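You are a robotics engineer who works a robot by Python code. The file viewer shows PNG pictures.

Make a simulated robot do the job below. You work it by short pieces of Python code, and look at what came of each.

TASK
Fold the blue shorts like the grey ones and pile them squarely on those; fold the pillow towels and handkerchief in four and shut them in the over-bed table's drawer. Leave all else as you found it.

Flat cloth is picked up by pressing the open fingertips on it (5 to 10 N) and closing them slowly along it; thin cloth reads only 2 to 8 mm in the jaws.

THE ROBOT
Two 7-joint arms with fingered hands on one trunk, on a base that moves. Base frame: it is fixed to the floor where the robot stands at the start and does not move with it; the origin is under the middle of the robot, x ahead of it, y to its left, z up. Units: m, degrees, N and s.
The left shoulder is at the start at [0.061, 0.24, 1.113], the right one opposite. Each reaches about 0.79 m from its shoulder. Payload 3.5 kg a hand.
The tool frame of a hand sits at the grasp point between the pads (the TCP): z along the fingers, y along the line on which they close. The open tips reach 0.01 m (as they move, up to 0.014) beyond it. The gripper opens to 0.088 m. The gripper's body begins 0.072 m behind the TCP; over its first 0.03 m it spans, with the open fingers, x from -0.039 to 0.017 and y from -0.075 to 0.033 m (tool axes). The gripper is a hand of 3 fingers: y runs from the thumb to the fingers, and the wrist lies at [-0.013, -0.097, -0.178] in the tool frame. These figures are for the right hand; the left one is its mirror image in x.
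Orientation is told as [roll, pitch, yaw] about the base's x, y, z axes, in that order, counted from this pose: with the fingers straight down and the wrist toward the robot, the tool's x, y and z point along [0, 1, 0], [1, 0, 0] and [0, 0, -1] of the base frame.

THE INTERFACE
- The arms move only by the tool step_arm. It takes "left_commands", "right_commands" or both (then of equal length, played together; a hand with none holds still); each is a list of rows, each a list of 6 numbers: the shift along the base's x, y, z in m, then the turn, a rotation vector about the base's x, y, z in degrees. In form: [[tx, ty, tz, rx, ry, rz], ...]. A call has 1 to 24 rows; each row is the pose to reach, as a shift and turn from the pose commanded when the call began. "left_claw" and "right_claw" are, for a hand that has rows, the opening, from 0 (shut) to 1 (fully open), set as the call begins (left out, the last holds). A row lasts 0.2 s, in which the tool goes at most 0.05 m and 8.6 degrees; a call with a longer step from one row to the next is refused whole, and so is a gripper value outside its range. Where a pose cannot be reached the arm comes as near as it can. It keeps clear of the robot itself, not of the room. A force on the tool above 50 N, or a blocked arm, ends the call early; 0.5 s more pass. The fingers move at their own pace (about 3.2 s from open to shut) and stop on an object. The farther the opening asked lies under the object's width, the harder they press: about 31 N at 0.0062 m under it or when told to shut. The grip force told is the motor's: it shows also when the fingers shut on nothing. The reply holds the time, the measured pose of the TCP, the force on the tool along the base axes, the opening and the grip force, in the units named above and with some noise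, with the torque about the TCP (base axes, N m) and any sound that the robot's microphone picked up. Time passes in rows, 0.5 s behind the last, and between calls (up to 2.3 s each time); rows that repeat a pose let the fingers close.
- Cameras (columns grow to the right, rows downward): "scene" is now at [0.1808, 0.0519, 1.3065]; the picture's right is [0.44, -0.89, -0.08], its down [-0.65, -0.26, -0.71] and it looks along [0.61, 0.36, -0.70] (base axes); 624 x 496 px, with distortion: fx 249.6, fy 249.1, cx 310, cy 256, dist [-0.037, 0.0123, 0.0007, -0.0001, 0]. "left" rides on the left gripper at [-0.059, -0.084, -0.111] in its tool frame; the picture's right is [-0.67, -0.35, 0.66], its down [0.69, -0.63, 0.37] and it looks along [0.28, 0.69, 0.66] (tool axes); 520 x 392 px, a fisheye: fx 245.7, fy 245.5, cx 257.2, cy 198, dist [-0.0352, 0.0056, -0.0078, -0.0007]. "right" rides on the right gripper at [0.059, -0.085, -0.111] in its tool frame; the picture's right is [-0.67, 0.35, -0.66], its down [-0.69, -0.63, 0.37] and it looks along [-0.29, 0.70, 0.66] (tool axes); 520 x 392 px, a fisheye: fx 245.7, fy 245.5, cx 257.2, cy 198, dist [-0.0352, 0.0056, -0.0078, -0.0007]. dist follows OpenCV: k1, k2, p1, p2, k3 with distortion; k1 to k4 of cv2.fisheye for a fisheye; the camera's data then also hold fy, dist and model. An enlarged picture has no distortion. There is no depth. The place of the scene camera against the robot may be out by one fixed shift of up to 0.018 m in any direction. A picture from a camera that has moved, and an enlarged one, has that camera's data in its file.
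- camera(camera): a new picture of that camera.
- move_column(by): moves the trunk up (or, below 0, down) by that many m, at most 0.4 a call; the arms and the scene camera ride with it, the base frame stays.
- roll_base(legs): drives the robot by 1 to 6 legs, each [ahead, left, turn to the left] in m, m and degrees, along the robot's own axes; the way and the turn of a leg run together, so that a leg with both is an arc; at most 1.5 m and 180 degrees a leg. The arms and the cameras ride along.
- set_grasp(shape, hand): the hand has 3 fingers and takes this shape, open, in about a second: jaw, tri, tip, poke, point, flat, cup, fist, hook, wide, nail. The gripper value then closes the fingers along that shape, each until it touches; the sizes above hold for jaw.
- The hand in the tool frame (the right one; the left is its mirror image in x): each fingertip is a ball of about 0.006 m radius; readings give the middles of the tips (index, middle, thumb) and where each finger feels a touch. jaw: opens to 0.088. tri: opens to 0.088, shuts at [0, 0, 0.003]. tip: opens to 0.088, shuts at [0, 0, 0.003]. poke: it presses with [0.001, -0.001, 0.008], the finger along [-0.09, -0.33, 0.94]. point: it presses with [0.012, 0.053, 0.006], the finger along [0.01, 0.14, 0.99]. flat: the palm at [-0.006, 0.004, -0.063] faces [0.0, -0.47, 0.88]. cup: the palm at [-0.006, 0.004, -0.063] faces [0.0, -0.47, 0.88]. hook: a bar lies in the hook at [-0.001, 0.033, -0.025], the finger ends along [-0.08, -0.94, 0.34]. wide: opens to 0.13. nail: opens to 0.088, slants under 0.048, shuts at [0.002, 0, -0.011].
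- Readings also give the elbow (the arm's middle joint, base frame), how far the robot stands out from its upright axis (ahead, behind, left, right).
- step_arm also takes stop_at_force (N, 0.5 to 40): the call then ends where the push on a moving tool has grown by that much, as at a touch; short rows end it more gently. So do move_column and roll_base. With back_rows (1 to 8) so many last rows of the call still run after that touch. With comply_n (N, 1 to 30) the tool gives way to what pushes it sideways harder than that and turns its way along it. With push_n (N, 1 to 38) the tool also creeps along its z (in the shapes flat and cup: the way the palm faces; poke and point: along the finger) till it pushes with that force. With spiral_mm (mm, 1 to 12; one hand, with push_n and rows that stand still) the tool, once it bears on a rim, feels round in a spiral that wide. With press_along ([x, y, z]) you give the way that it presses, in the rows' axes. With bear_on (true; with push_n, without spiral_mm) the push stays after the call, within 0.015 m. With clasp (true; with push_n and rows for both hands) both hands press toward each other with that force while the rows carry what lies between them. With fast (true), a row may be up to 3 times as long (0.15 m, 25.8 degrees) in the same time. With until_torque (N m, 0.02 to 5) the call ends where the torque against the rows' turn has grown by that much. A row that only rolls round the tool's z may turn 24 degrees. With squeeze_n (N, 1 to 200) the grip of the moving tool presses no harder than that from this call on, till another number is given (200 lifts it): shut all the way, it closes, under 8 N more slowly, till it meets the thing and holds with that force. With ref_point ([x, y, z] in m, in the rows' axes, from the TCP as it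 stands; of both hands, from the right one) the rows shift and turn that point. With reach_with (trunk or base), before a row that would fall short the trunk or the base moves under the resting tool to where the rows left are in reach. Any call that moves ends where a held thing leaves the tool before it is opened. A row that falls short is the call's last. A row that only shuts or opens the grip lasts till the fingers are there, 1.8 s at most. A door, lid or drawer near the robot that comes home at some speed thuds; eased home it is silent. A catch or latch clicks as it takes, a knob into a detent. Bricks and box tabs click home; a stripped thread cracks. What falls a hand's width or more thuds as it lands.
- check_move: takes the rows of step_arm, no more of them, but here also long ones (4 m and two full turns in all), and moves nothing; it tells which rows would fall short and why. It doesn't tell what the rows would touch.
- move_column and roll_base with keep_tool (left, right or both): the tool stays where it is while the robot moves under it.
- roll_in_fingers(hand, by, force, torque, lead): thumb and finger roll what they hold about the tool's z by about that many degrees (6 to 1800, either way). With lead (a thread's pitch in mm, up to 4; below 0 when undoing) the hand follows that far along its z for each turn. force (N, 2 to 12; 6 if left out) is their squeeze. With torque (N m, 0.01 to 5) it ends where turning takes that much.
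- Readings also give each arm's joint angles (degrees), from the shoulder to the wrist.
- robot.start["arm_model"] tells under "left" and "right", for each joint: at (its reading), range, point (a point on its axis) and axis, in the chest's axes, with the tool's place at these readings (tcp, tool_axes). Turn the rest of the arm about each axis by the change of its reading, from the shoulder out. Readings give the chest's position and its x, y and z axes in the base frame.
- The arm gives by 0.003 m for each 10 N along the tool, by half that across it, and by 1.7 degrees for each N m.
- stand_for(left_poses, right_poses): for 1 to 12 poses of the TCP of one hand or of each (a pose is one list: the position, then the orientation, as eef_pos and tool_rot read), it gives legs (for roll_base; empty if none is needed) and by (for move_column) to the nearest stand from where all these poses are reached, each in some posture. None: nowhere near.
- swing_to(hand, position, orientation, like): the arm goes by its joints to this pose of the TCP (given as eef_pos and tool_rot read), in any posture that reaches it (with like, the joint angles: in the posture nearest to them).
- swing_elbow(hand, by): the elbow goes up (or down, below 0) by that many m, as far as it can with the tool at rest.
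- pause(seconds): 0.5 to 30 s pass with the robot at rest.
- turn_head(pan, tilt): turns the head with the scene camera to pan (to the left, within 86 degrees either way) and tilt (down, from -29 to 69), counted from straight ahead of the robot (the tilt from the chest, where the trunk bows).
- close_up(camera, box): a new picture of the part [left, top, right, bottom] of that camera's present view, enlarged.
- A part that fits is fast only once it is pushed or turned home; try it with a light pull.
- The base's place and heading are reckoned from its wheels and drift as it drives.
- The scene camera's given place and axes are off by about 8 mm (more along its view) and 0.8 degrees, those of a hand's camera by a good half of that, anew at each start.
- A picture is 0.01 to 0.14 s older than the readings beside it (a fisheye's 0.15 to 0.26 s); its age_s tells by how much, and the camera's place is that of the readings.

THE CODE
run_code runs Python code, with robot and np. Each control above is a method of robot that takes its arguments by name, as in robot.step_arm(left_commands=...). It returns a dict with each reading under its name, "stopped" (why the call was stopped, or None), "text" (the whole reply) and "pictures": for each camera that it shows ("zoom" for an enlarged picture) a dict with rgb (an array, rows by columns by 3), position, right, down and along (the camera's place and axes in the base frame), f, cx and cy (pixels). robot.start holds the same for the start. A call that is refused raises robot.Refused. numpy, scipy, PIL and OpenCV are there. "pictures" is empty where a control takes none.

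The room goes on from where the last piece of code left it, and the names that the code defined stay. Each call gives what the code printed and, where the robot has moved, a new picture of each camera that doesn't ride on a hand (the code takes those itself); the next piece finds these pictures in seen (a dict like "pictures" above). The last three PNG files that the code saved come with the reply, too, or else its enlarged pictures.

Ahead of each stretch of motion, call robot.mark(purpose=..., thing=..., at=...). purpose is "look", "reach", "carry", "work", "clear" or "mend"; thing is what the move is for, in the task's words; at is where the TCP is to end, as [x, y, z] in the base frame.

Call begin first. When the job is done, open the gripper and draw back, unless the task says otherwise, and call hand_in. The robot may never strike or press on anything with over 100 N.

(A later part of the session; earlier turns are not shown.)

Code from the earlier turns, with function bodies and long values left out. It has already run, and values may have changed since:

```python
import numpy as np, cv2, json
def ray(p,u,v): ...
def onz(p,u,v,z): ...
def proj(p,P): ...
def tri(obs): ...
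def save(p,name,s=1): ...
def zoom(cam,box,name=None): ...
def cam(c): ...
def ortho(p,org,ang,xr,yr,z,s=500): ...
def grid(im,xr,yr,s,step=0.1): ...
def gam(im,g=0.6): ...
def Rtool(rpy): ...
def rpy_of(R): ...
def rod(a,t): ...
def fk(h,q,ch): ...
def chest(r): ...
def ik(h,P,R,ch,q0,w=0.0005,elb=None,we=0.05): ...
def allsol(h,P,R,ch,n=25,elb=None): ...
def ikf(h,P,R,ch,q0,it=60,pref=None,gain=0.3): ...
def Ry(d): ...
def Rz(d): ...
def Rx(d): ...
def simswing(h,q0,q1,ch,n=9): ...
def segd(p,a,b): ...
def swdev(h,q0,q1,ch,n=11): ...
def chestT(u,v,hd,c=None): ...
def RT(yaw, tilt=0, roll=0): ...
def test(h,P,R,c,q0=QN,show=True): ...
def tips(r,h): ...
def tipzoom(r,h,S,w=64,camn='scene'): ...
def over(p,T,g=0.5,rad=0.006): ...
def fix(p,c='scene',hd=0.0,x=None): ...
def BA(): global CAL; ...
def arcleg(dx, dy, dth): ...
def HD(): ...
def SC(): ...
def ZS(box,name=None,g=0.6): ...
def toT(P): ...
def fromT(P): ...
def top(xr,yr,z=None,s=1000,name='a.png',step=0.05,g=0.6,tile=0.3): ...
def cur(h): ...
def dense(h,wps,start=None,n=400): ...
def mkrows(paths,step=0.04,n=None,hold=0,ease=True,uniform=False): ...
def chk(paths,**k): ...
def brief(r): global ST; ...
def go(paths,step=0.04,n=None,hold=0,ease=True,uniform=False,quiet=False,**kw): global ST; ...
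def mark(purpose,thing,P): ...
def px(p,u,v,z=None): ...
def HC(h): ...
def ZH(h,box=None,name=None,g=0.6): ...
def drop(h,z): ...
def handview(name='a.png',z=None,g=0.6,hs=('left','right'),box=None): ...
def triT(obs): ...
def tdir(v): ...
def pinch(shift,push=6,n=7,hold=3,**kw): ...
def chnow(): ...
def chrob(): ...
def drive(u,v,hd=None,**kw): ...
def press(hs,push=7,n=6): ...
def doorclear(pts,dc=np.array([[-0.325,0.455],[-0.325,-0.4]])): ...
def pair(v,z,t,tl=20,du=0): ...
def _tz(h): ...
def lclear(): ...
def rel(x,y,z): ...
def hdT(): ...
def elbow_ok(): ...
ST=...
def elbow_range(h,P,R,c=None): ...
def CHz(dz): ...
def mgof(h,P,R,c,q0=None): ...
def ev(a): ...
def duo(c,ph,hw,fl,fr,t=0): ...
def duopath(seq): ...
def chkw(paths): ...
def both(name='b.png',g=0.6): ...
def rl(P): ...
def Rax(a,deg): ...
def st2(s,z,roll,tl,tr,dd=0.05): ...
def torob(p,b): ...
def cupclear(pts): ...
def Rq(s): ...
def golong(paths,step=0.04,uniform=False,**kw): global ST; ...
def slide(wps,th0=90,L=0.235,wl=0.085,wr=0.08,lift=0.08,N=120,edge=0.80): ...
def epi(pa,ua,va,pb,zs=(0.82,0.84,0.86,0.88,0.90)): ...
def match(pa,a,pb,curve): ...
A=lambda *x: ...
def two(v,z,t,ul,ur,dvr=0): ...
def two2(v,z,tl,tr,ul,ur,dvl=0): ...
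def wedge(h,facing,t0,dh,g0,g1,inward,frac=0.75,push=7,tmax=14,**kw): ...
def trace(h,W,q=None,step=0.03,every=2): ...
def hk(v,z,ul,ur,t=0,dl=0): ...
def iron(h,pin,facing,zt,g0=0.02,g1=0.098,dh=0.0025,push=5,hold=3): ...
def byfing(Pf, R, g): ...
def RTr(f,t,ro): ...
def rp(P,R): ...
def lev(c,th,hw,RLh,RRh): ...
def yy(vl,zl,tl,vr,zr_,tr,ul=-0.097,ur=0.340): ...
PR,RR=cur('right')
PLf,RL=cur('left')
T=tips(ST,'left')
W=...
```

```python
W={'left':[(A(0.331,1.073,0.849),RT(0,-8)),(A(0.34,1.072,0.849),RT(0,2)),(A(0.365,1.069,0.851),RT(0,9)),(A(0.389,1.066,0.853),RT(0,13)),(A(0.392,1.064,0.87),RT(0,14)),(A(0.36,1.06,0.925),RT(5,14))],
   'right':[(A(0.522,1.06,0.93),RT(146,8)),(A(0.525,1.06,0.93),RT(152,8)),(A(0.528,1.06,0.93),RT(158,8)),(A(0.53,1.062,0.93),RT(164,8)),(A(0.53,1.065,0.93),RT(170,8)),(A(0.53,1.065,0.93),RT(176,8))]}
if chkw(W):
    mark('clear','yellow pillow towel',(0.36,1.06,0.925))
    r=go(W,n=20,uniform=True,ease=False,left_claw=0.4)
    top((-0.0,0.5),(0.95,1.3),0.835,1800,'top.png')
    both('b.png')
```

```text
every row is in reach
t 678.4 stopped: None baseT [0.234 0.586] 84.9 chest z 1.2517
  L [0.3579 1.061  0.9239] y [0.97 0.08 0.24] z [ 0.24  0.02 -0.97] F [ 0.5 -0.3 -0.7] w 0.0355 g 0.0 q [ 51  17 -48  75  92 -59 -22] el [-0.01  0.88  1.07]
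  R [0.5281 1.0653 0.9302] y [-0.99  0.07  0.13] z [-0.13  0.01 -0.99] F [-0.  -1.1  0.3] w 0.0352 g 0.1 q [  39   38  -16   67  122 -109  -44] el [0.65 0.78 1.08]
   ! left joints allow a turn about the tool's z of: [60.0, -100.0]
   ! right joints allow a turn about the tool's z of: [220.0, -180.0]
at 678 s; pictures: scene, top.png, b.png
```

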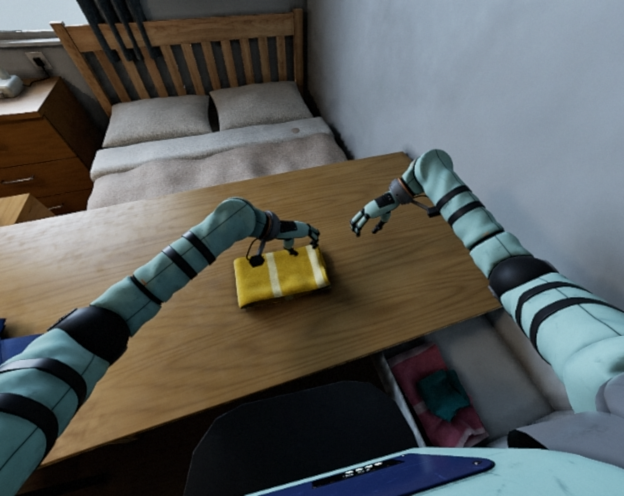

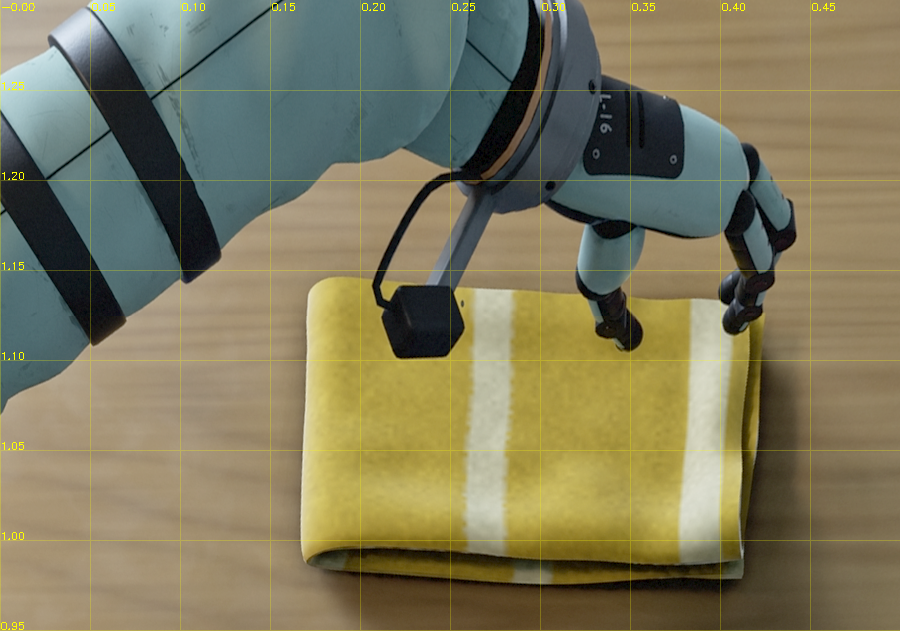

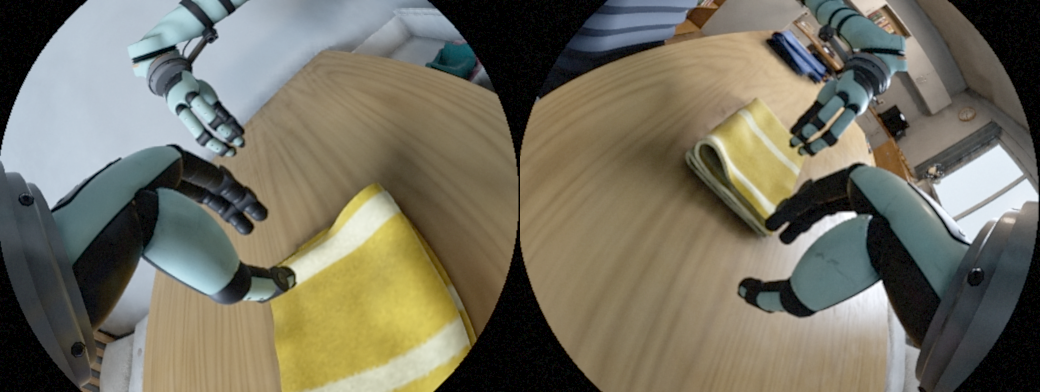

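```python
wps=[(0.378,1.07),(0.55,1.075),(0.69,1.06),(0.775,1.0),(0.805,0.91),(0.80,0.815)]
o=slide(wps,th0=177,L=0.21,lift=-0.04,wl=0.09,wr=0.062); print(o[::12].round(3)); print(o[-1].round(3))
g=0.08; zf=0.839
SLP=[byfing(A(0.378,1.07,zf),RT(177,0),g),byfing(A(0.55,1.075,zf),RT(170,0),g),byfing(A(0.68,1.058,zf),RT(152,0),g),byfing(A(0.765,0.995,zf),RT(128,0),g),byfing(A(0.797,0.91,zf),RT(106,0),g),byfing(A(0.797,0.815,zf),RT(91,0),g),byfing(A(0.797,0.808,zf),RT(90,40),0.065),(A(0.797,0.70,0.815),RT(90,28)),(A(0.797,0.64,0.76),RT(90,10)),(A(0.797,0.615,0.735),RT(90,0))]
chkw({'right':SLP})
q=np.array(ST['right_joint angles'])
for P,R in SLP:
    q,e,a,pts=test('right',P,R,chnow(),q); print('      wrist',pts[5].round(3),'clr',cupclear(pts))
```

```text
[[  0.383   1.07  176.867   0.173   1.082  70.   ]
 [  0.444   1.072 175.536   0.235   1.089  70.   ]
 [  0.505   1.074 174.518   0.296   1.094  70.   ]
 [  0.567   1.075 173.612   0.358   1.099  70.   ]
 [  0.628   1.073 171.965   0.42    1.102  70.   ]
 [  0.688   1.061 167.764   0.483   1.105  70.   ]
 [  0.743   1.032 159.924   0.546   1.104  70.   ]
 [  0.784   0.986 148.486   0.605   1.096  70.   ]
 [  0.803   0.927 134.102   0.657   1.078  70.   ]
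 [  0.805   0.866 119.475   0.702   1.049  69.   ]]
[  0.8     0.815 108.662   0.733   1.014  61.   ]
every row is in reach
  right [0.4178 1.0659 0.842 ] err 0.000 0.0 mg 45 [ 39  23 -25  64  99 -94 -46] el [0.58 0.79 1.04]
      wrist [0.515 1.074 1.02 ] clr 0.376
  right [0.589  1.0661 0.842 ] err 0.000 0.0 mg 47 [  39   33  -12   50  106 -102  -59] el [0.63 0.78 1.07]
      wrist [0.687 1.062 1.02 ] clr 0.268
  right [0.7144 1.0375 0.842 ] err 0.000 0.0 mg 39 [  35   40    2   42  103 -100  -61] el [0.67 0.76 1.08]
      wrist [0.806 1.003 1.02 ] clr 0.149
  right [0.7881 0.9622 0.842 ] err 0.000 0.0 mg 59 [ 14  45  14  61 101 -90 -47] el [0.7  0.66 1.05]
      wrist [0.858 0.894 1.02 ] clr 0.097
  right [0.8061 0.871  0.842 ] err 0.000 0.0 mg 57 [ -9  42  25  84  93 -79 -29] el [0.69 0.54 1.03]
      wrist [0.845 0.781 1.02 ] clr 0.11
  right [0.7957 0.775  0.842 ] err 0.000 0.0 mg 42 [-23  28  38 102  84 -79 -19] el [0.62 0.46 1.01]
      wrist [0.81  0.678 1.02 ] clr 0.145
  right [0.795  0.7812 0.8204] err 0.000 0.0 mg 31 [-12   8  62  81 120 -84 -70] el [0.54 0.51 0.96]
      wrist [0.808 0.593 0.894] clr 0.147
  right [0.797 0.7   0.815] err 0.000 0.0 mg 30 [-20   8  65  87 115 -90 -61] el [0.53 0.47 0.97]
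      wrist [0.81  0.531 0.927] clr 0.145
  right [0.797 0.64  0.76 ] err 0.000 0.0 mg 31 [-22   9  64  84 100 -90 -60] el [0.53 0.46 0.98]
      wrist [0.81  0.514 0.918] clr 0.145
  right [0.797 0.615 0.735] err 0.000 0.0 mg 32 [-23   9  62  83  90 -88 -57] el [0.54 0.46 0.98]
      wrist [0.81  0.518 0.913] clr 0.145
at 678 s; pictures: scene
```

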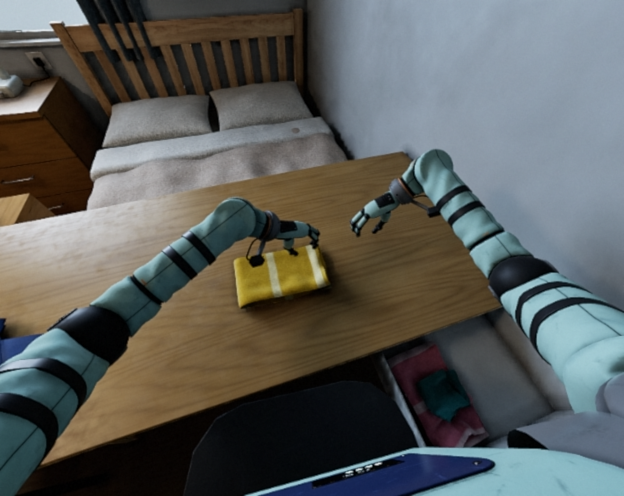

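```python
W={'left':[(A(0.22,1.05,0.965),RT(30,12)),(A(0.08,1.04,0.975),RT(58,9)),(A(0.02,1.03,0.975),RT(70,8))],'right':[byfing(A(0.455,1.068,0.918),RT(177,5),g),byfing(A(0.39,1.072,0.885),RT(177,1),g),byfing(A(0.377,1.072,0.845),RT(177,0),g)]}
if chkw(W):
    mark('reach','yellow pillow towel',tuple(W['right'][-1][0]))
    r=go(W,step=0.028,uniform=True,right_claw=0.78,quiet=True)
    press(['right'],7,6)
    hv=handview('a.png',hs=('right',),box=[90,100,350,360])
```

```text
every row is in reach
t 684.5 stopped: None baseT [0.234 0.586] 84.9 chest z 1.2517
  L [0.0195 1.0292 0.9751] y [0.34 0.93 0.15] z [ 0.05  0.14 -0.99] F [-0.5  0.8 -1.7] w 0.0355 g 0.0 q [ 14  62 -24 129  55 -72  59] el [-0.25  0.73  1.11]
  R [0.4164 1.0682 0.8416] y [-1.    0.05  0.01] z [-0.01 -0.   -1.  ] F [ 0.2 -1.2  4. ] w 0.0693 g 0.0 q [ 40  23 -25  63 100 -94 -47] el [0.58 0.79 1.05]
   ! left_mean force: [-0.06, 0.93, -1.74]
   ! right_mean force: [-0.15, -1.3, 2.63]
   ! right joints allow a turn about the tool's z of: [130.0, -40.0]
right [[0.375, 1.0643, 0.839], [0.376, 1.0791, 0.8387], [0.4582, 1.0659, 0.8381]]
at 685 s; pictures: scene, a.png
```

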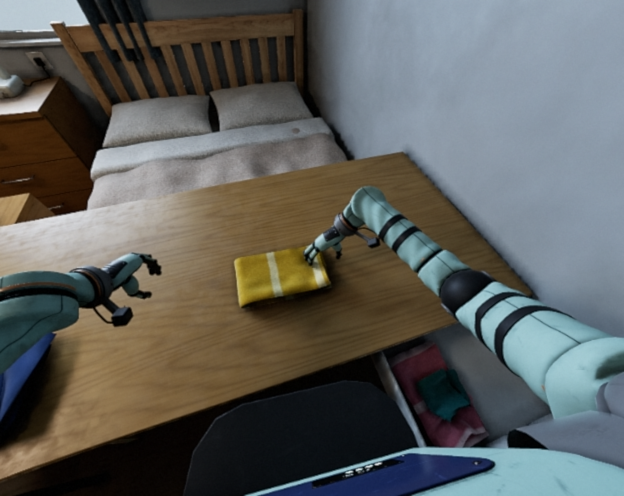

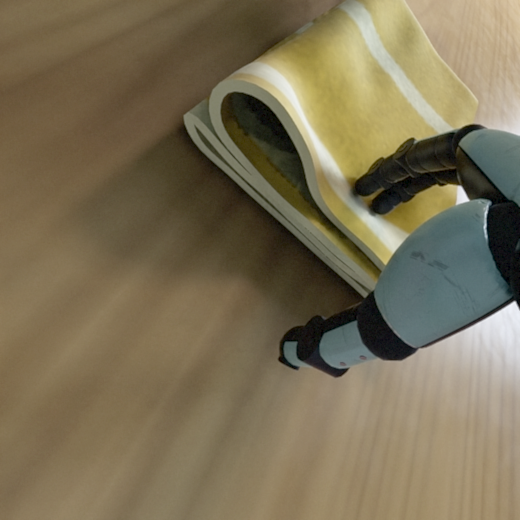

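```python
mark('carry','yellow pillow towel',(0.797,0.615,0.735))
zf=0.8388
a=mkrows({'right':[byfing(A(0.46,1.074,zf),RT(175,0),g),byfing(A(0.55,1.075,zf),RT(169,0),g)]},step=0.02)
a['right_commands']=[[0]*6]*2+a['right_commands']
r=robot.step_arm(**a,push_n=7,press_along=[0,0,-1]); brief(r)
hv=handview('a.png',hs=('right',),box=[90,100,350,360])
top((0.25,0.95),(0.75,1.25),0.835,1200,'top.png')
```

```text
t 687.4 stopped: None baseT [0.234 0.586] 84.9 chest z 1.2517
  L [0.0194 1.0291 0.9753] y [0.34 0.93 0.15] z [ 0.05  0.14 -0.99] F [-0.6  0.7 -1.7] w 0.0355 g 0.2 q [ 14  62 -24 129  55 -72  59] el [-0.25  0.73  1.11]
  R [0.5879 1.066  0.8397] y [-0.98  0.19  0.  ] z [-0.    0.01 -1.  ] F [-3.3 -0.5  7.2] w 0.0693 g 0.0 q [ 38  35 -16  50 109 -98 -60] el [0.64 0.78 1.07]
   ! right joints allow a turn about the tool's z of: [220.0, -20.0]
at 687 s; pictures: scene, a.png, top.png
```

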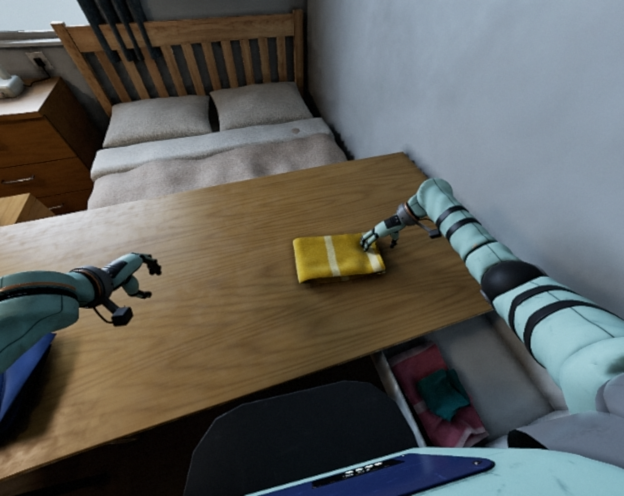

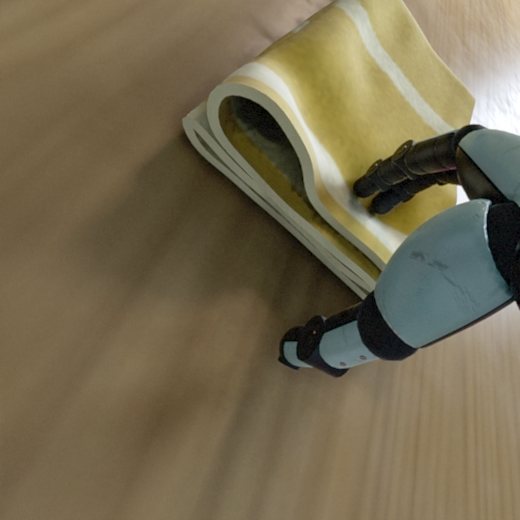

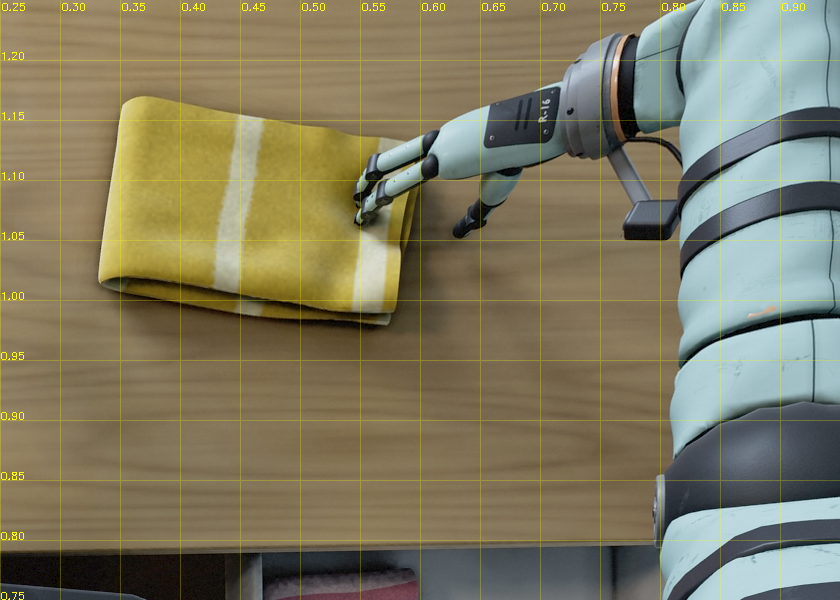

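```python
zf=0.837
W={'right':[byfing(A(0.68,1.056,zf),RT(150,0),g),byfing(A(0.763,0.995,zf),RT(126,0),g),byfing(A(0.795,0.91,zf),RT(103,0),g),byfing(A(0.797,0.818,zf),RT(88,0),g)]}
if chkw(W):
    a=mkrows(W,n=24)
    r=robot.step_arm(**a,push_n=7,press_along=[0,0,-1]); brief(r)
    print([toT(t).round(4).tolist() for t in tips(ST,'right')])
    hv=handview('a.png',hs=('right',),box=[90,100,350,360],g=0.5)
    top((0.55,1.0),(0.7,1.12),0.83,1800,'top.png')
```

```text
every row is in reach
t 692.7 stopped: None baseT [0.234 0.586] 84.9 chest z 1.2517
  L [0.0202 1.0285 0.975 ] y [0.34 0.93 0.15] z [ 0.05  0.14 -0.99] F [-0.9  0.3 -1.3] w 0.0355 g 0.0 q [ 14  62 -24 128  55 -72  59] el [-0.25  0.73  1.11]
  R [0.7953 0.7783 0.8394] y [0.03 1.   0.  ] z [-0.  0. -1.] F [-0.5  1.5  7.5] w 0.068 g 0.1 q [-35  50  19 101  86 -48 -14] el [0.69 0.43 1.1 ]
   ! right joints allow a turn about the tool's z of: [220.0, -230.0]
[[0.7922, 0.8192, 0.8359], [0.8056, 0.818, 0.8363], [0.7937, 0.7365, 0.836]]
at 693 s; pictures: scene, a.png, top.png
```

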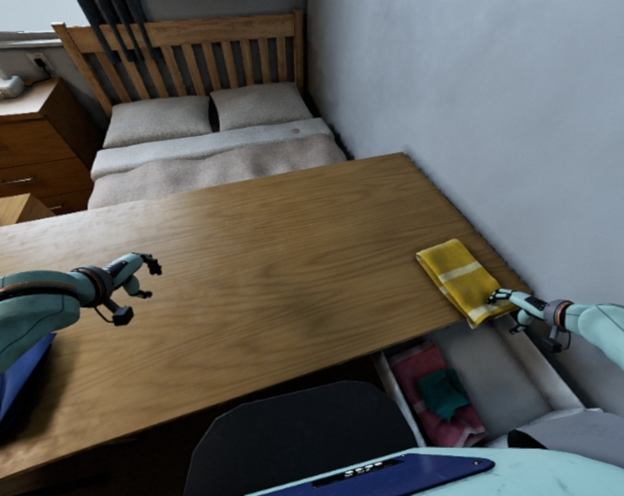

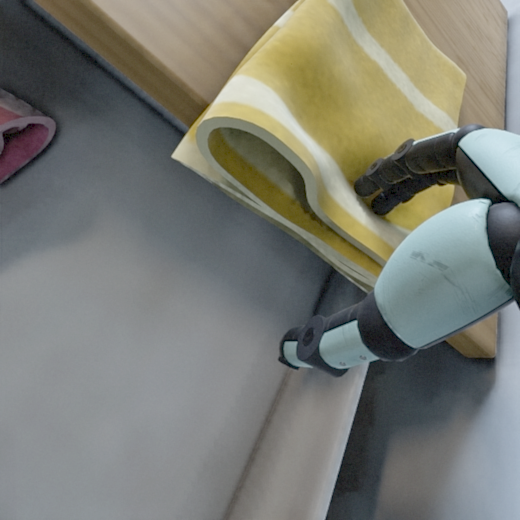

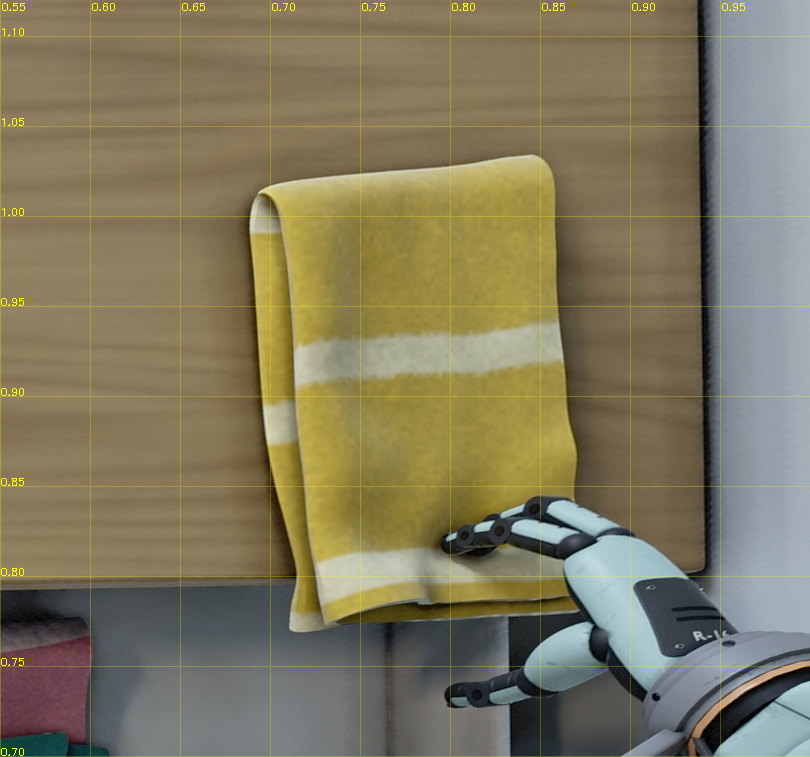

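```python
import inspect
SC()
top((0.4,0.98),(0.48,1.1),0.82,1200,'top.png')
print(cur('right'))
```

```text
(array([0.7953, 0.7783, 0.8394]), array([[-0.9994,  0.0349, -0.0034],
       [ 0.0349,  0.9994,  0.0036],
       [ 0.0035,  0.0035, -1.    ]]))
at 693 s; pictures: top.png
```

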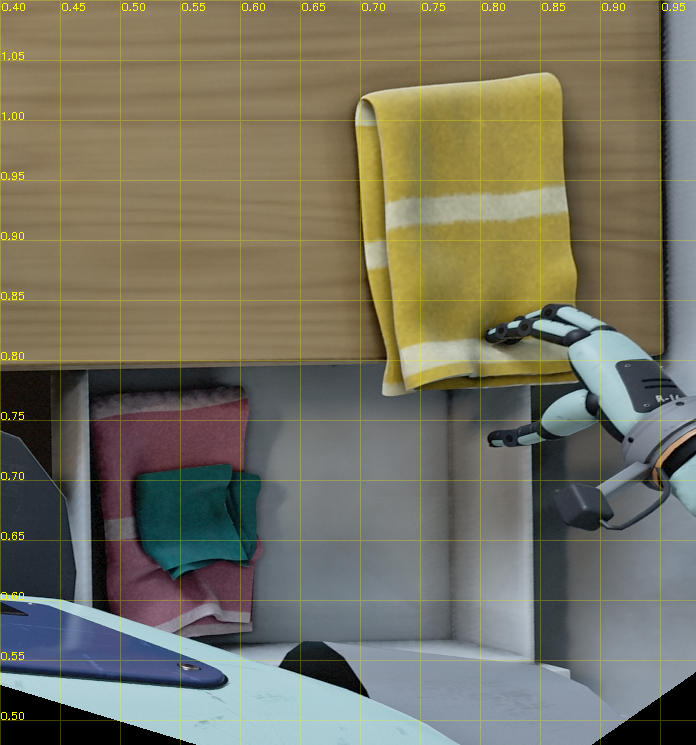

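```python
import dis
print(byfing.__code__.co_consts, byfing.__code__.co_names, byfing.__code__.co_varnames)
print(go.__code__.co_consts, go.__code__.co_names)
t=tips(ST,'right'); print([toT(np.array(x)) for x in t] if not isinstance(t,dict) else {k:toT(np.array(v)) for k,v in t.items()})
for R,g,pf in [(RT(88,0),0.08,A(0.799,0.8186,0.836)),(RT(90,8),0.075,A(0.798,0.815,0.837)),(RT(90,24),0.069,A(0.797,0.812,0.837)),(RT(90,40),0.063,A(0.797,0.81,0.837)),(RT(90,43),0.025,A(0.797,0.803,0.837))]:
    P,_=byfing(pf,R,g); th=P-R[:,1]*g/2+R[:,2]*0.003
    print(P.round(4),'thumb',th.round(4))
ZH('right',None,'rh.png')
```

```text
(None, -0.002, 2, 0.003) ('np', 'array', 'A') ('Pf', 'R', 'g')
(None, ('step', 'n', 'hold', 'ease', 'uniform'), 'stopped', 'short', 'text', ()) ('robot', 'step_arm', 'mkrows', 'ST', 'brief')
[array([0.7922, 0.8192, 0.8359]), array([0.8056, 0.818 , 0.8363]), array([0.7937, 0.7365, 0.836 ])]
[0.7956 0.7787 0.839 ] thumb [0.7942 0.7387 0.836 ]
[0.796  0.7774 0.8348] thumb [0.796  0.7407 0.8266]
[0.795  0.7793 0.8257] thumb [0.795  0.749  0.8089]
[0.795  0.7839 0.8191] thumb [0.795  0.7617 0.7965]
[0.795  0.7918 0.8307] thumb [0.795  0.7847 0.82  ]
at 693 s; pictures: rh.png
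```

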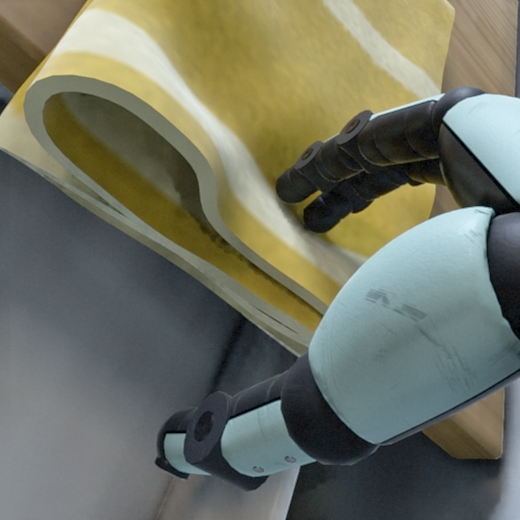

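```python
W1=[byfing(A(0.798,0.815,0.837),RT(90,8),0.075),byfing(A(0.797,0.812,0.837),RT(90,24),0.069),byfing(A(0.797,0.81,0.837),RT(90,40),0.063)]
W2=[byfing(A(0.797,0.803,0.837),RT(90,43),0.025)]
W3=[(A(0.795,0.76,0.835),RT(90,32)),(A(0.795,0.71,0.825),RT(90,18)),(A(0.795,0.665,0.785),RT(90,12)),(A(0.795,0.628,0.76),RT(90,6)),(A(0.795,0.607,0.752),RT(90,2)),(A(0.795,0.604,0.738),RT(90,0))]
print(chkw({'right':W1+W2+W3}))
trace('right',W1+W2+W3)
```

```text
every row is in reach
True
[0.8  0.78 0.84] e 0.000 [-30  35  30  99  88 -59 -25] [0.64 0.43 1.04]
[0.8  0.78 0.83] e 0.000 [-21  18  46  96  95 -72 -43] [0.58 0.47 0.99]
[0.8  0.78 0.82] e 0.000 [-17  11  54  90 105 -76 -57] [0.55 0.49 0.97]
[0.8  0.78 0.82] e 0.000 [-11   8  63  82 116 -85 -68] [0.54 0.52 0.96]
[0.8  0.78 0.83] e 0.000 [-11   7  64  86 114 -86 -63] [0.53 0.52 0.96]
[0.8  0.74 0.83] e 0.000 [-18   9  60  93 108 -85 -55] [0.54 0.48 0.97]
[0.8  0.7  0.82] e 0.000 [-22  10  60  95 102 -87 -50] [0.54 0.46 0.98]
[0.8  0.65 0.77] e 0.000 [-23   9  62  88  98 -89 -55] [0.53 0.45 0.98]
[0.8  0.6  0.74] e 0.000 [-23   9  63  84  90 -89 -57] [0.53 0.45 0.98]
at 693 s; pictures: scene
```

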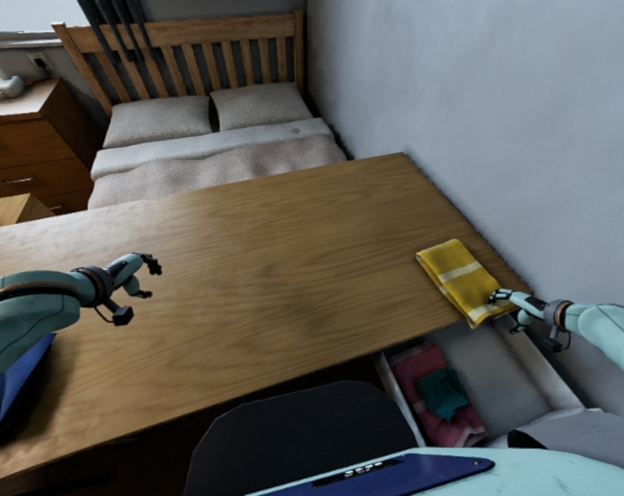

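```python
mark('reach','yellow pillow towel',W2[-1][0])
r=go({'right':W1},n=9,uniform=True,right_claw=0.58)
print([toT(np.array(x)).round(4) for x in tips(ST,'right')])
ZH('right',None,'rh.png')
```

```text
t 695.0 stopped: None baseT [0.235 0.586] 84.9 chest z 1.2517
  L [0.0203 1.0278 0.9754] y [0.34 0.93 0.15] z [ 0.05  0.14 -0.99] F [-0.9  1.  -1.3] w 0.0355 g 0.1 q [ 14  62 -24 128  55 -72  59] el [-0.25  0.73  1.11]
  R [0.7948 0.7805 0.818 ] y [0.   0.77 0.64] z [ 0.01  0.64 -0.77] F [ 1.5 -4.6  7.5] w 0.0525 g 0.0 q [-25  19  39  80 136 -62 -84] el [0.58 0.45 1.  ]
   ! right joints allow a turn about the tool's z of: [50.0, -360.0]
[array([0.79  , 0.8072, 0.8359]), array([0.8054, 0.8066, 0.8358]), array([0.7943, 0.7583, 0.7951])]
at 695 s; pictures: scene, rh.png
```

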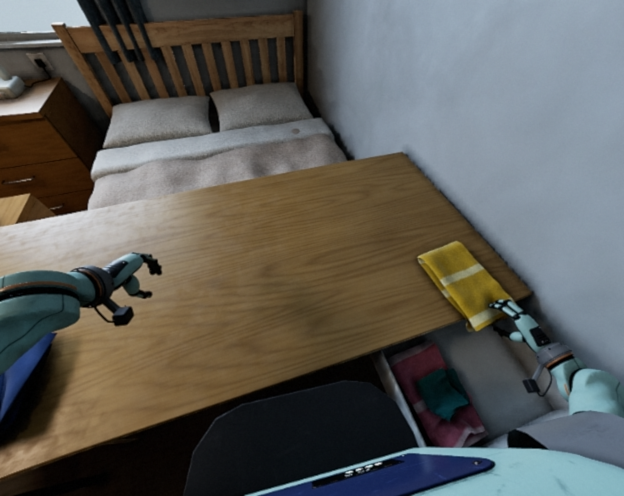

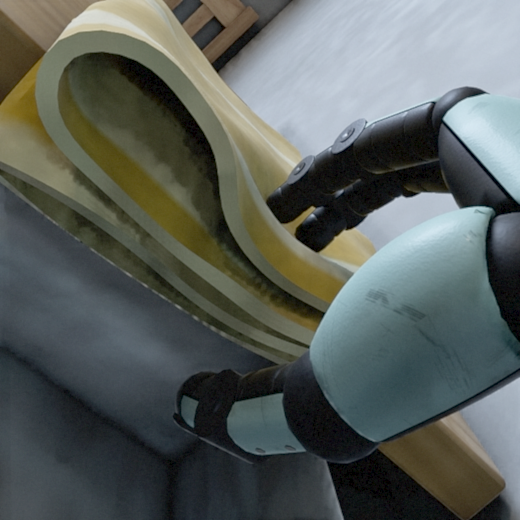

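```python
r=go({'right':[byfing(A(0.797,0.803,0.837),RT(90,43),0.025)]},n=8,uniform=True,hold=2,right_claw=0,squeeze_n=20)
print([toT(np.array(x)).round(4) for x in tips(ST,'right')])
ZH('right',None,'rh.png')
SC();top((0.4,0.98),(0.48,1.1),0.82,1200,'top.png')
```

```text
t 697.5 stopped: None baseT [0.234 0.586] 84.9 chest z 1.2517
  L [0.0202 1.0285 0.975 ] y [0.34 0.93 0.15] z [ 0.05  0.14 -0.99] F [-0.9  1.  -1.2] w 0.0355 g 0.1 q [ 14  62 -24 128  55 -72  59] el [-0.25  0.73  1.11]
  R [0.7952 0.7934 0.8303] y [0.   0.73 0.68] z [-0.01  0.68 -0.73] F [ 1.4 -1.3  7.2] w 0.0035 g 19.8 q [-23  19  40  79 138 -64 -84] el [0.58 0.46 1.  ]
   ! left_mean force: [-0.19, 1.26, -1.26]
   ! right_mean force: [-0.07, -2.34, 6.54]
   ! right joints allow a turn about the tool's z of: [110.0, -360.0]
[array([0.7884, 0.8046, 0.8337]), array([0.8054, 0.8052, 0.8354]), array([0.795 , 0.788 , 0.8216])]
at 698 s; pictures: scene, rh.png, top.png
```

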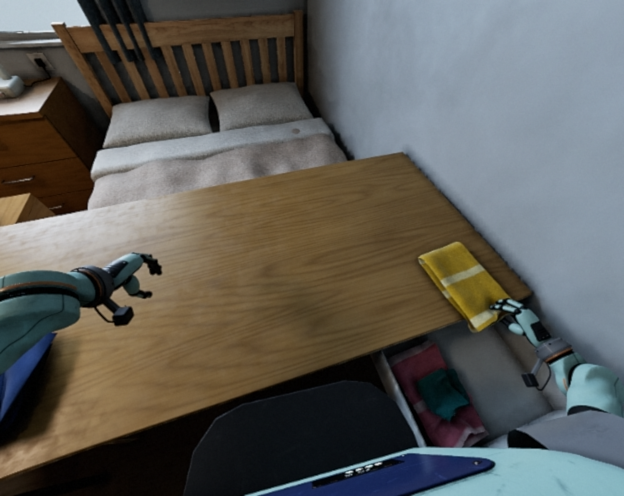

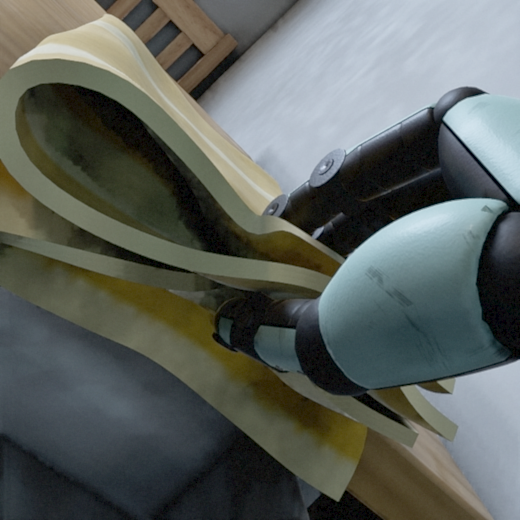

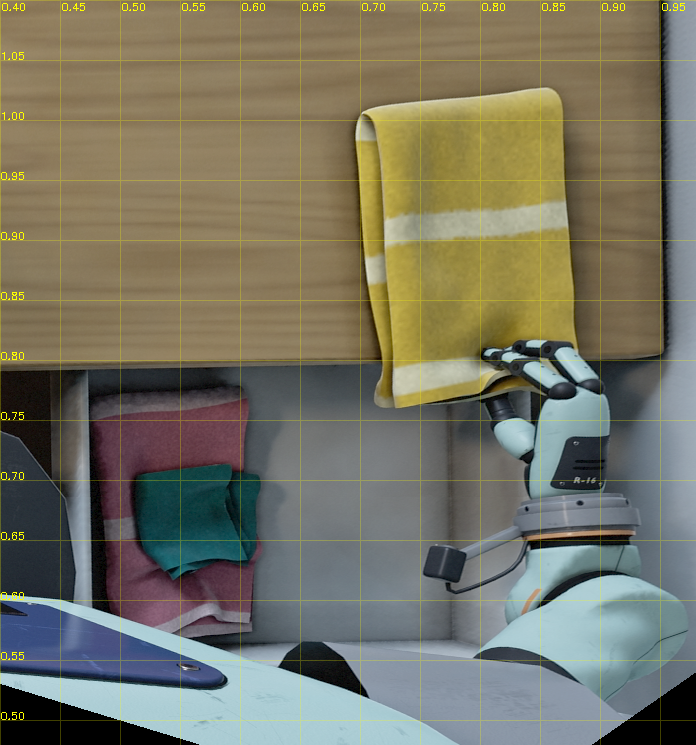

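```python
ZH('right',[120,130,420,392],'rh.png',g=0.6)
ZS([440,280,540,360],'zs.png')
print(ST['text'][:1500])
```

```text
time: 697.5
left_eef_pos: [0.5621, 0.8615, 0.975]
left_tool_rot: [0.0, -8.5, 37.9]
left_wrist_force: [-0.2, 1.3, -1.2]
left_mean force: [-0.19, 1.26, -1.26]
left_ft_torque: [-0.15, -0.13, -0.08]
left_width: 0.0355
left_gripper_force: 0.1
left_shape: jaw
left_fingertips: [[-0.0046, 0.024, 0.0047], [0.0095, 0.0226, 0.0028], [0.0001, -0.0251, 0.002]]
left_joint angles: [14.5, 61.9, -23.9, 128.4, 54.9, -72.3, 59.2]
left_elbow: [0.176, 0.752, 1.109]
right_eef_pos: [1.0948, 0.2515, 0.8303]
right_tool_rot: [0.5, -43.0, 58.0]
right_wrist_force: [0.5, -1.8, 7.2]
right_mean force: [-0.07, -2.34, 6.54]
right_ft_torque: [0.15, -0.01, 0.17]
right_width: 0.0035
right_gripper_force: 19.8
right_shape: jaw
right_fingertips: [[0.0067, 0.0105, 0.0052], [-0.0103, 0.0121, 0.0042], [0.0001, -0.0099, 0.0027]]
right_joint angles: [-23.2, 19.4, 40.0, 79.2, 138.4, -63.7, -84.2]
right_elbow: [0.736, 0.083, 0.995]
right joints allow a turn about the tool's z of: [110.0, -360.0]
trunk travel left (down, up): [-0.327, 0.128]
robot x, y, heading: [0.5092, 0.3724, 52.9]
stands out: [0.48, 0.25, 0.57, 0.62]
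chest position: [0.5, 0.3579, 1.2517]
chest axes: [[0.601, 0.798, -0.0449], [-0.7988, 0.6016, -0.0006], [0.0265, 0.0362, 0.999]]
head pan, tilt: [-12.0, 52.1]
at 698 s; pictures: rh.png, zs.png
```

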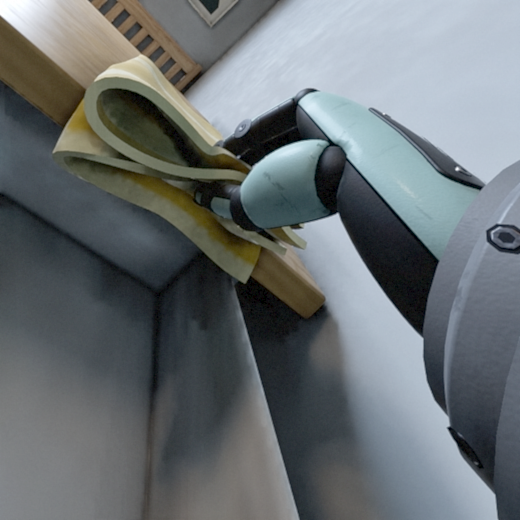

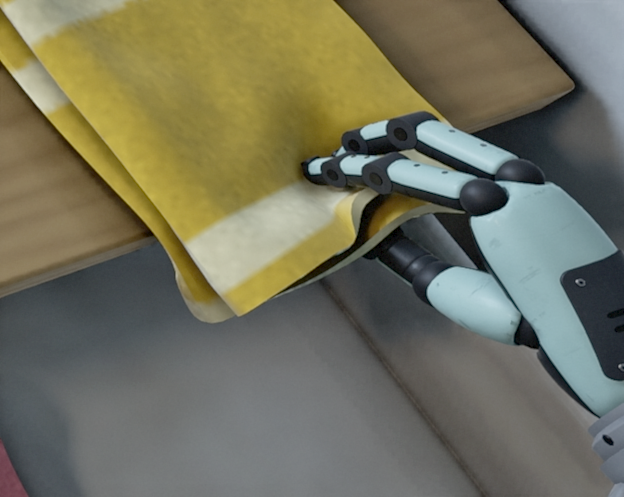

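```python
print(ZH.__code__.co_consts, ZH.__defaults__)
ZH('right',[180,160,300,300],'rh.png',g=0.6)
ZH('right',[200,190,260,250],'rh2.png',g=0.5)
```

```text
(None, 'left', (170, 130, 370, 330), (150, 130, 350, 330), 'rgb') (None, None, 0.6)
at 698 s; pictures: rh.png, rh2.png
```

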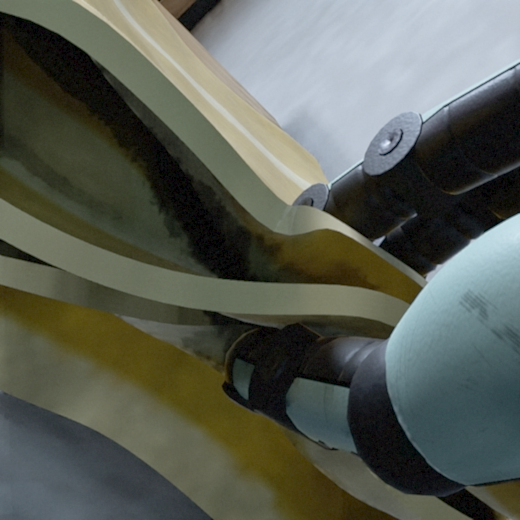

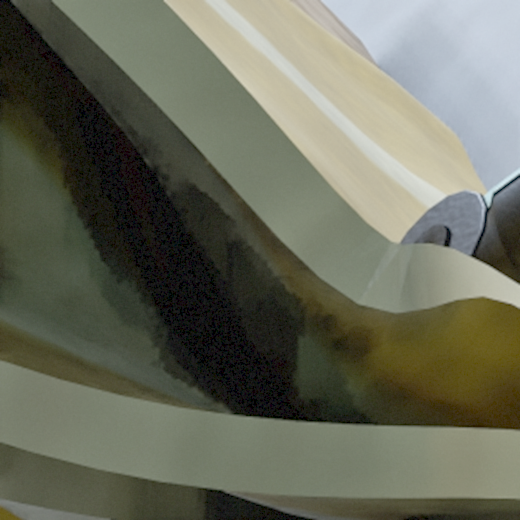

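```python
Wo=byfing(A(0.797,0.806,0.8375),RT(90,43),0.068)
mark('mend','yellow pillow towel',Wo[0])
r=go({'right':[Wo]},n=9,uniform=True,right_claw=0.64)
print([toT(np.array(x)).round(4) for x in tips(ST,'right')])
p=ZH('right',None,'rh.png')
SC();top((0.6,0.98),(0.65,1.1),0.82,1500,'top.png')
```

```text
t 700.2 stopped: None baseT [0.234 0.586] 84.9 chest z 1.2517
  L [0.0205 1.0287 0.975 ] y [0.34 0.93 0.15] z [ 0.05  0.14 -0.99] F [-0.8  0.9 -0.8] w 0.0355 g 0.1 q [ 14  62 -24 128  55 -72  59] el [-0.25  0.73  1.11]
  R [0.7951 0.7797 0.8159] y [0.   0.73 0.68] z [ 0.    0.68 -0.73] F [ 1.1 -1.   4.1] w 0.057 g 0.1 q [-23  18  41  76 140 -66 -87] el [0.57 0.46 0.99]
   ! right joints allow a turn about the tool's z of: [110.0, -360.0]
[array([0.7899, 0.8078, 0.8365]), array([0.8038, 0.808 , 0.8379]), array([0.7953, 0.7561, 0.7901])]
at 700 s; pictures: scene, rh.png, top.png
```

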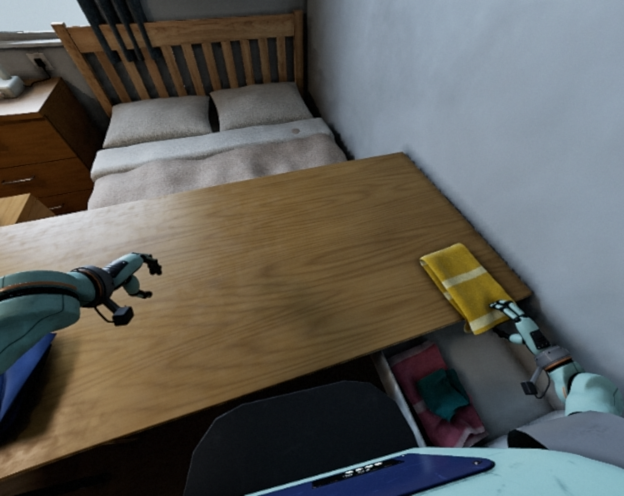

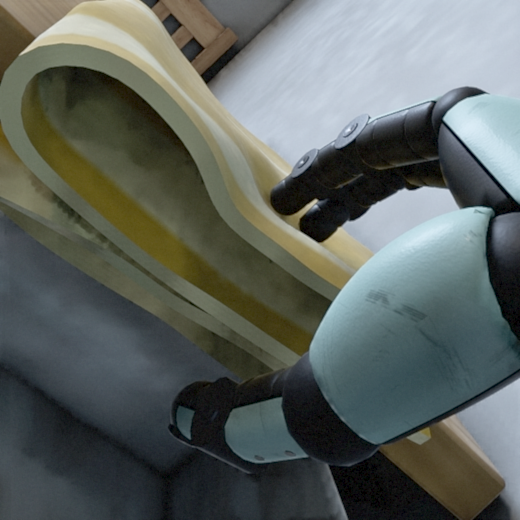

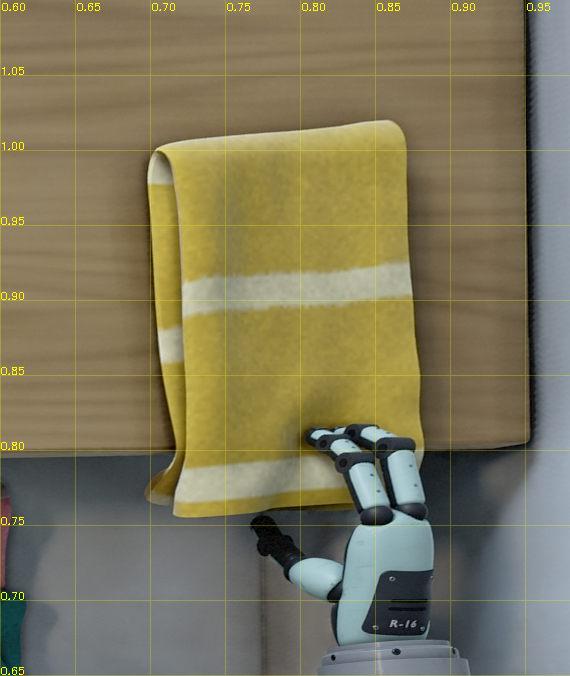

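```python
p=ZH('right',[170,200,290,310],'rh.png',g=0.45)
print(type(p)); 
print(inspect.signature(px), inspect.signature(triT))
if isinstance(p,dict): print({k:v for k,v in p.items() if k!='rgb'})
```

```text
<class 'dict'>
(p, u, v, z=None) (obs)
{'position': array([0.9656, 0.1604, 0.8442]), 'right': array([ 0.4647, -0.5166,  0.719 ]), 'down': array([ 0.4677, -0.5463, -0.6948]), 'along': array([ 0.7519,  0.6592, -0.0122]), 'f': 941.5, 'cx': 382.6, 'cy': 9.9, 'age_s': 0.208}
at 700 s; pictures: rh.png
```

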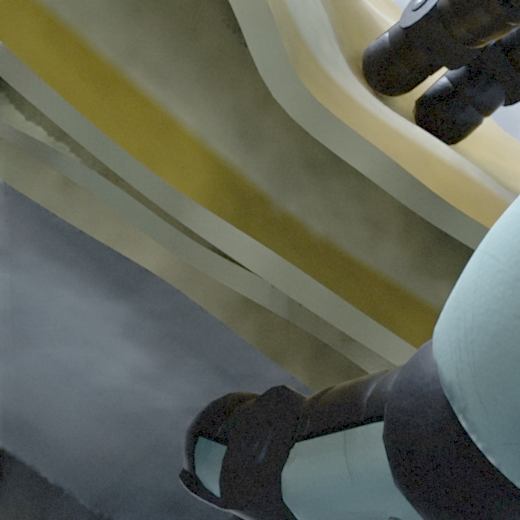

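```python
def ray(p,x,y):
    o=toT(np.array(p['position'])); d=np.array(p['along'])+np.array(p['right'])*(x-p['cx'])/p['f']+np.array(p['down'])*(y-p['cy'])/p['f']
    d=toT(np.array(p['position'])+d)-o
    return o,d/np.linalg.norm(d)
for nm,(x,y) in {'ply4 a':(0,180),'ply4 b':(160,275),'ply4 c':(305,385),'ply3':(270,305),'ply3b':(370,370),'ply2':(300,280),'ply2b':(400,355),'ply1':(350,165),'ply1b':(450,222),'thumb':(215,450),'index':(388,68)}.items():
    o,d=ray(p,x,y)
    print(nm,[ (o+d*(v-o[1])/d[1]).round(3).tolist() for v in (0.756,0.765,0.775,0.785,0.808)])
for f in (90,95,100,85):
  for t in (48,52,56):
    print(f,t,end=' '); chkw({'right':[byfing(A(0.797,0.808,0.837),RT(f,t),0.068)]})
print([ (j['range']) for j in robot.start['arm_model']['right']['joints']] if 'joints' in robot.start['arm_model']['right'] else robot.start['arm_model']['right'].keys())
```

```text
ply4 a [[0.749, 0.756, 0.798], [0.75, 0.765, 0.794], [0.752, 0.775, 0.789], [0.753, 0.785, 0.785], [0.757, 0.808, 0.775]]
ply4 b [[0.771, 0.756, 0.801], [0.774, 0.765, 0.797], [0.778, 0.775, 0.793], [0.781, 0.785, 0.789], [0.789, 0.808, 0.78]]
ply4 c [[0.796, 0.756, 0.802], [0.801, 0.765, 0.798], [0.807, 0.775, 0.794], [0.812, 0.785, 0.79], [0.825, 0.808, 0.781]]
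ply3 [[0.784, 0.756, 0.807], [0.788, 0.765, 0.804], [0.793, 0.775, 0.8], [0.798, 0.785, 0.797], [0.808, 0.808, 0.789]]
ply3b [[0.801, 0.756, 0.809], [0.806, 0.765, 0.806], [0.812, 0.775, 0.803], [0.819, 0.785, 0.799], [0.833, 0.808, 0.792]]
ply2 [[0.785, 0.756, 0.812], [0.789, 0.765, 0.809], [0.793, 0.775, 0.806], [0.798, 0.785, 0.803], [0.809, 0.808, 0.796]]
ply2b [[0.802, 0.756, 0.813], [0.808, 0.765, 0.81], [0.814, 0.775, 0.807], [0.821, 0.785, 0.804], [0.835, 0.808, 0.798]]
ply1 [[0.778, 0.756, 0.827], [0.782, 0.765, 0.825], [0.786, 0.775, 0.823], [0.79, 0.785, 0.822], [0.799, 0.808, 0.818]]
ply1b [[0.793, 0.756, 0.83], [0.798, 0.765, 0.829], [0.804, 0.775, 0.828], [0.809, 0.785, 0.826], [0.822, 0.808, 0.823]]
thumb [[0.793, 0.756, 0.788], [0.798, 0.765, 0.783], [0.804, 0.775, 0.778], [0.809, 0.785, 0.773], [0.822, 0.808, 0.761]]
index [[0.772, 0.756, 0.838], [0.775, 0.765, 0.838], [0.779, 0.775, 0.837], [0.783, 0.785, 0.837], [0.791, 0.808, 0.836]]
90 48 every row is in reach
90 52 every row is in reach
90 56 every row is in reach
95 48 every row is in reach
95 52 every row is in reach
95 56 every row is in reach
100 48 every row is in reach
100 52 every row is in reach
100 56 every row is in reach
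85 48 every row is in reach
85 52 every row is in reach
85 56 every row is in reach
dict_keys(['at', 'range', 'point', 'axis', 'slides', 'tcp', 'tool_axes'])
at 700 s; pictures: scene
```

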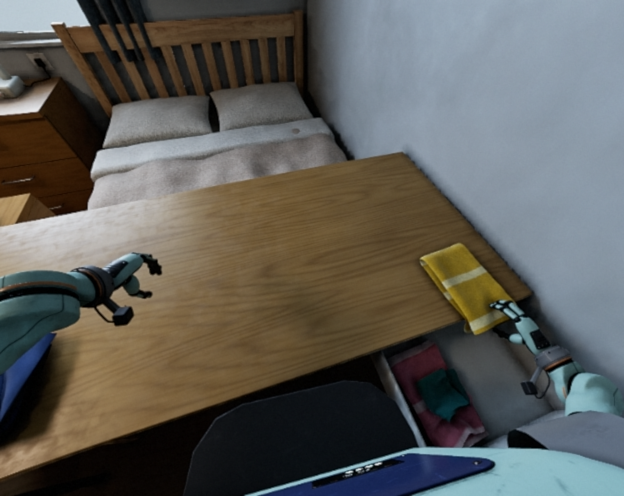

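```python
Ws=[byfing(A(0.797,0.808,0.8355),RT(90,44),0.068),byfing(A(0.797,0.816,0.835),RT(90,48),0.068),byfing(A(0.797,0.824,0.835),RT(90,52),0.068)]
mark('mend','yellow pillow towel',Ws[-1][0])
r=go({'right':Ws},n=5,uniform=True)
print([toT(np.array(x)).round(4) for x in tips(ST,'right')])
p=ZH('right',None,'rh.png',g=0.5)
SC();top((0.6,0.98),(0.65,1.1),0.82,1500,'top.png')
```

```text
t 701.6 stopped: None baseT [0.234 0.586] 84.9 chest z 1.2516
  L [0.0201 1.028  0.9752] y [0.34 0.93 0.15] z [ 0.05  0.14 -0.99] F [-1.1  1.3 -0.1] w 0.0355 g 0.1 q [ 14  62 -24 128  55 -72  59] el [-0.25  0.73  1.11]
  R [0.7946 0.7984 0.8115] y [0.   0.61 0.79] z [ 0.    0.79 -0.61] F [ 0.8 -5.2  7.4] w 0.0568 g 0.1 q [-16  17  45  66 149 -76 -94] el [0.57 0.5  0.98]
   ! right joints allow a turn about the tool's z of: [120.0, -160.0]
[array([0.7895, 0.8223, 0.836 ]), array([0.8052, 0.821 , 0.8363]), array([0.7947, 0.7792, 0.7822])]
at 702 s; pictures: scene, rh.png, top.png
```

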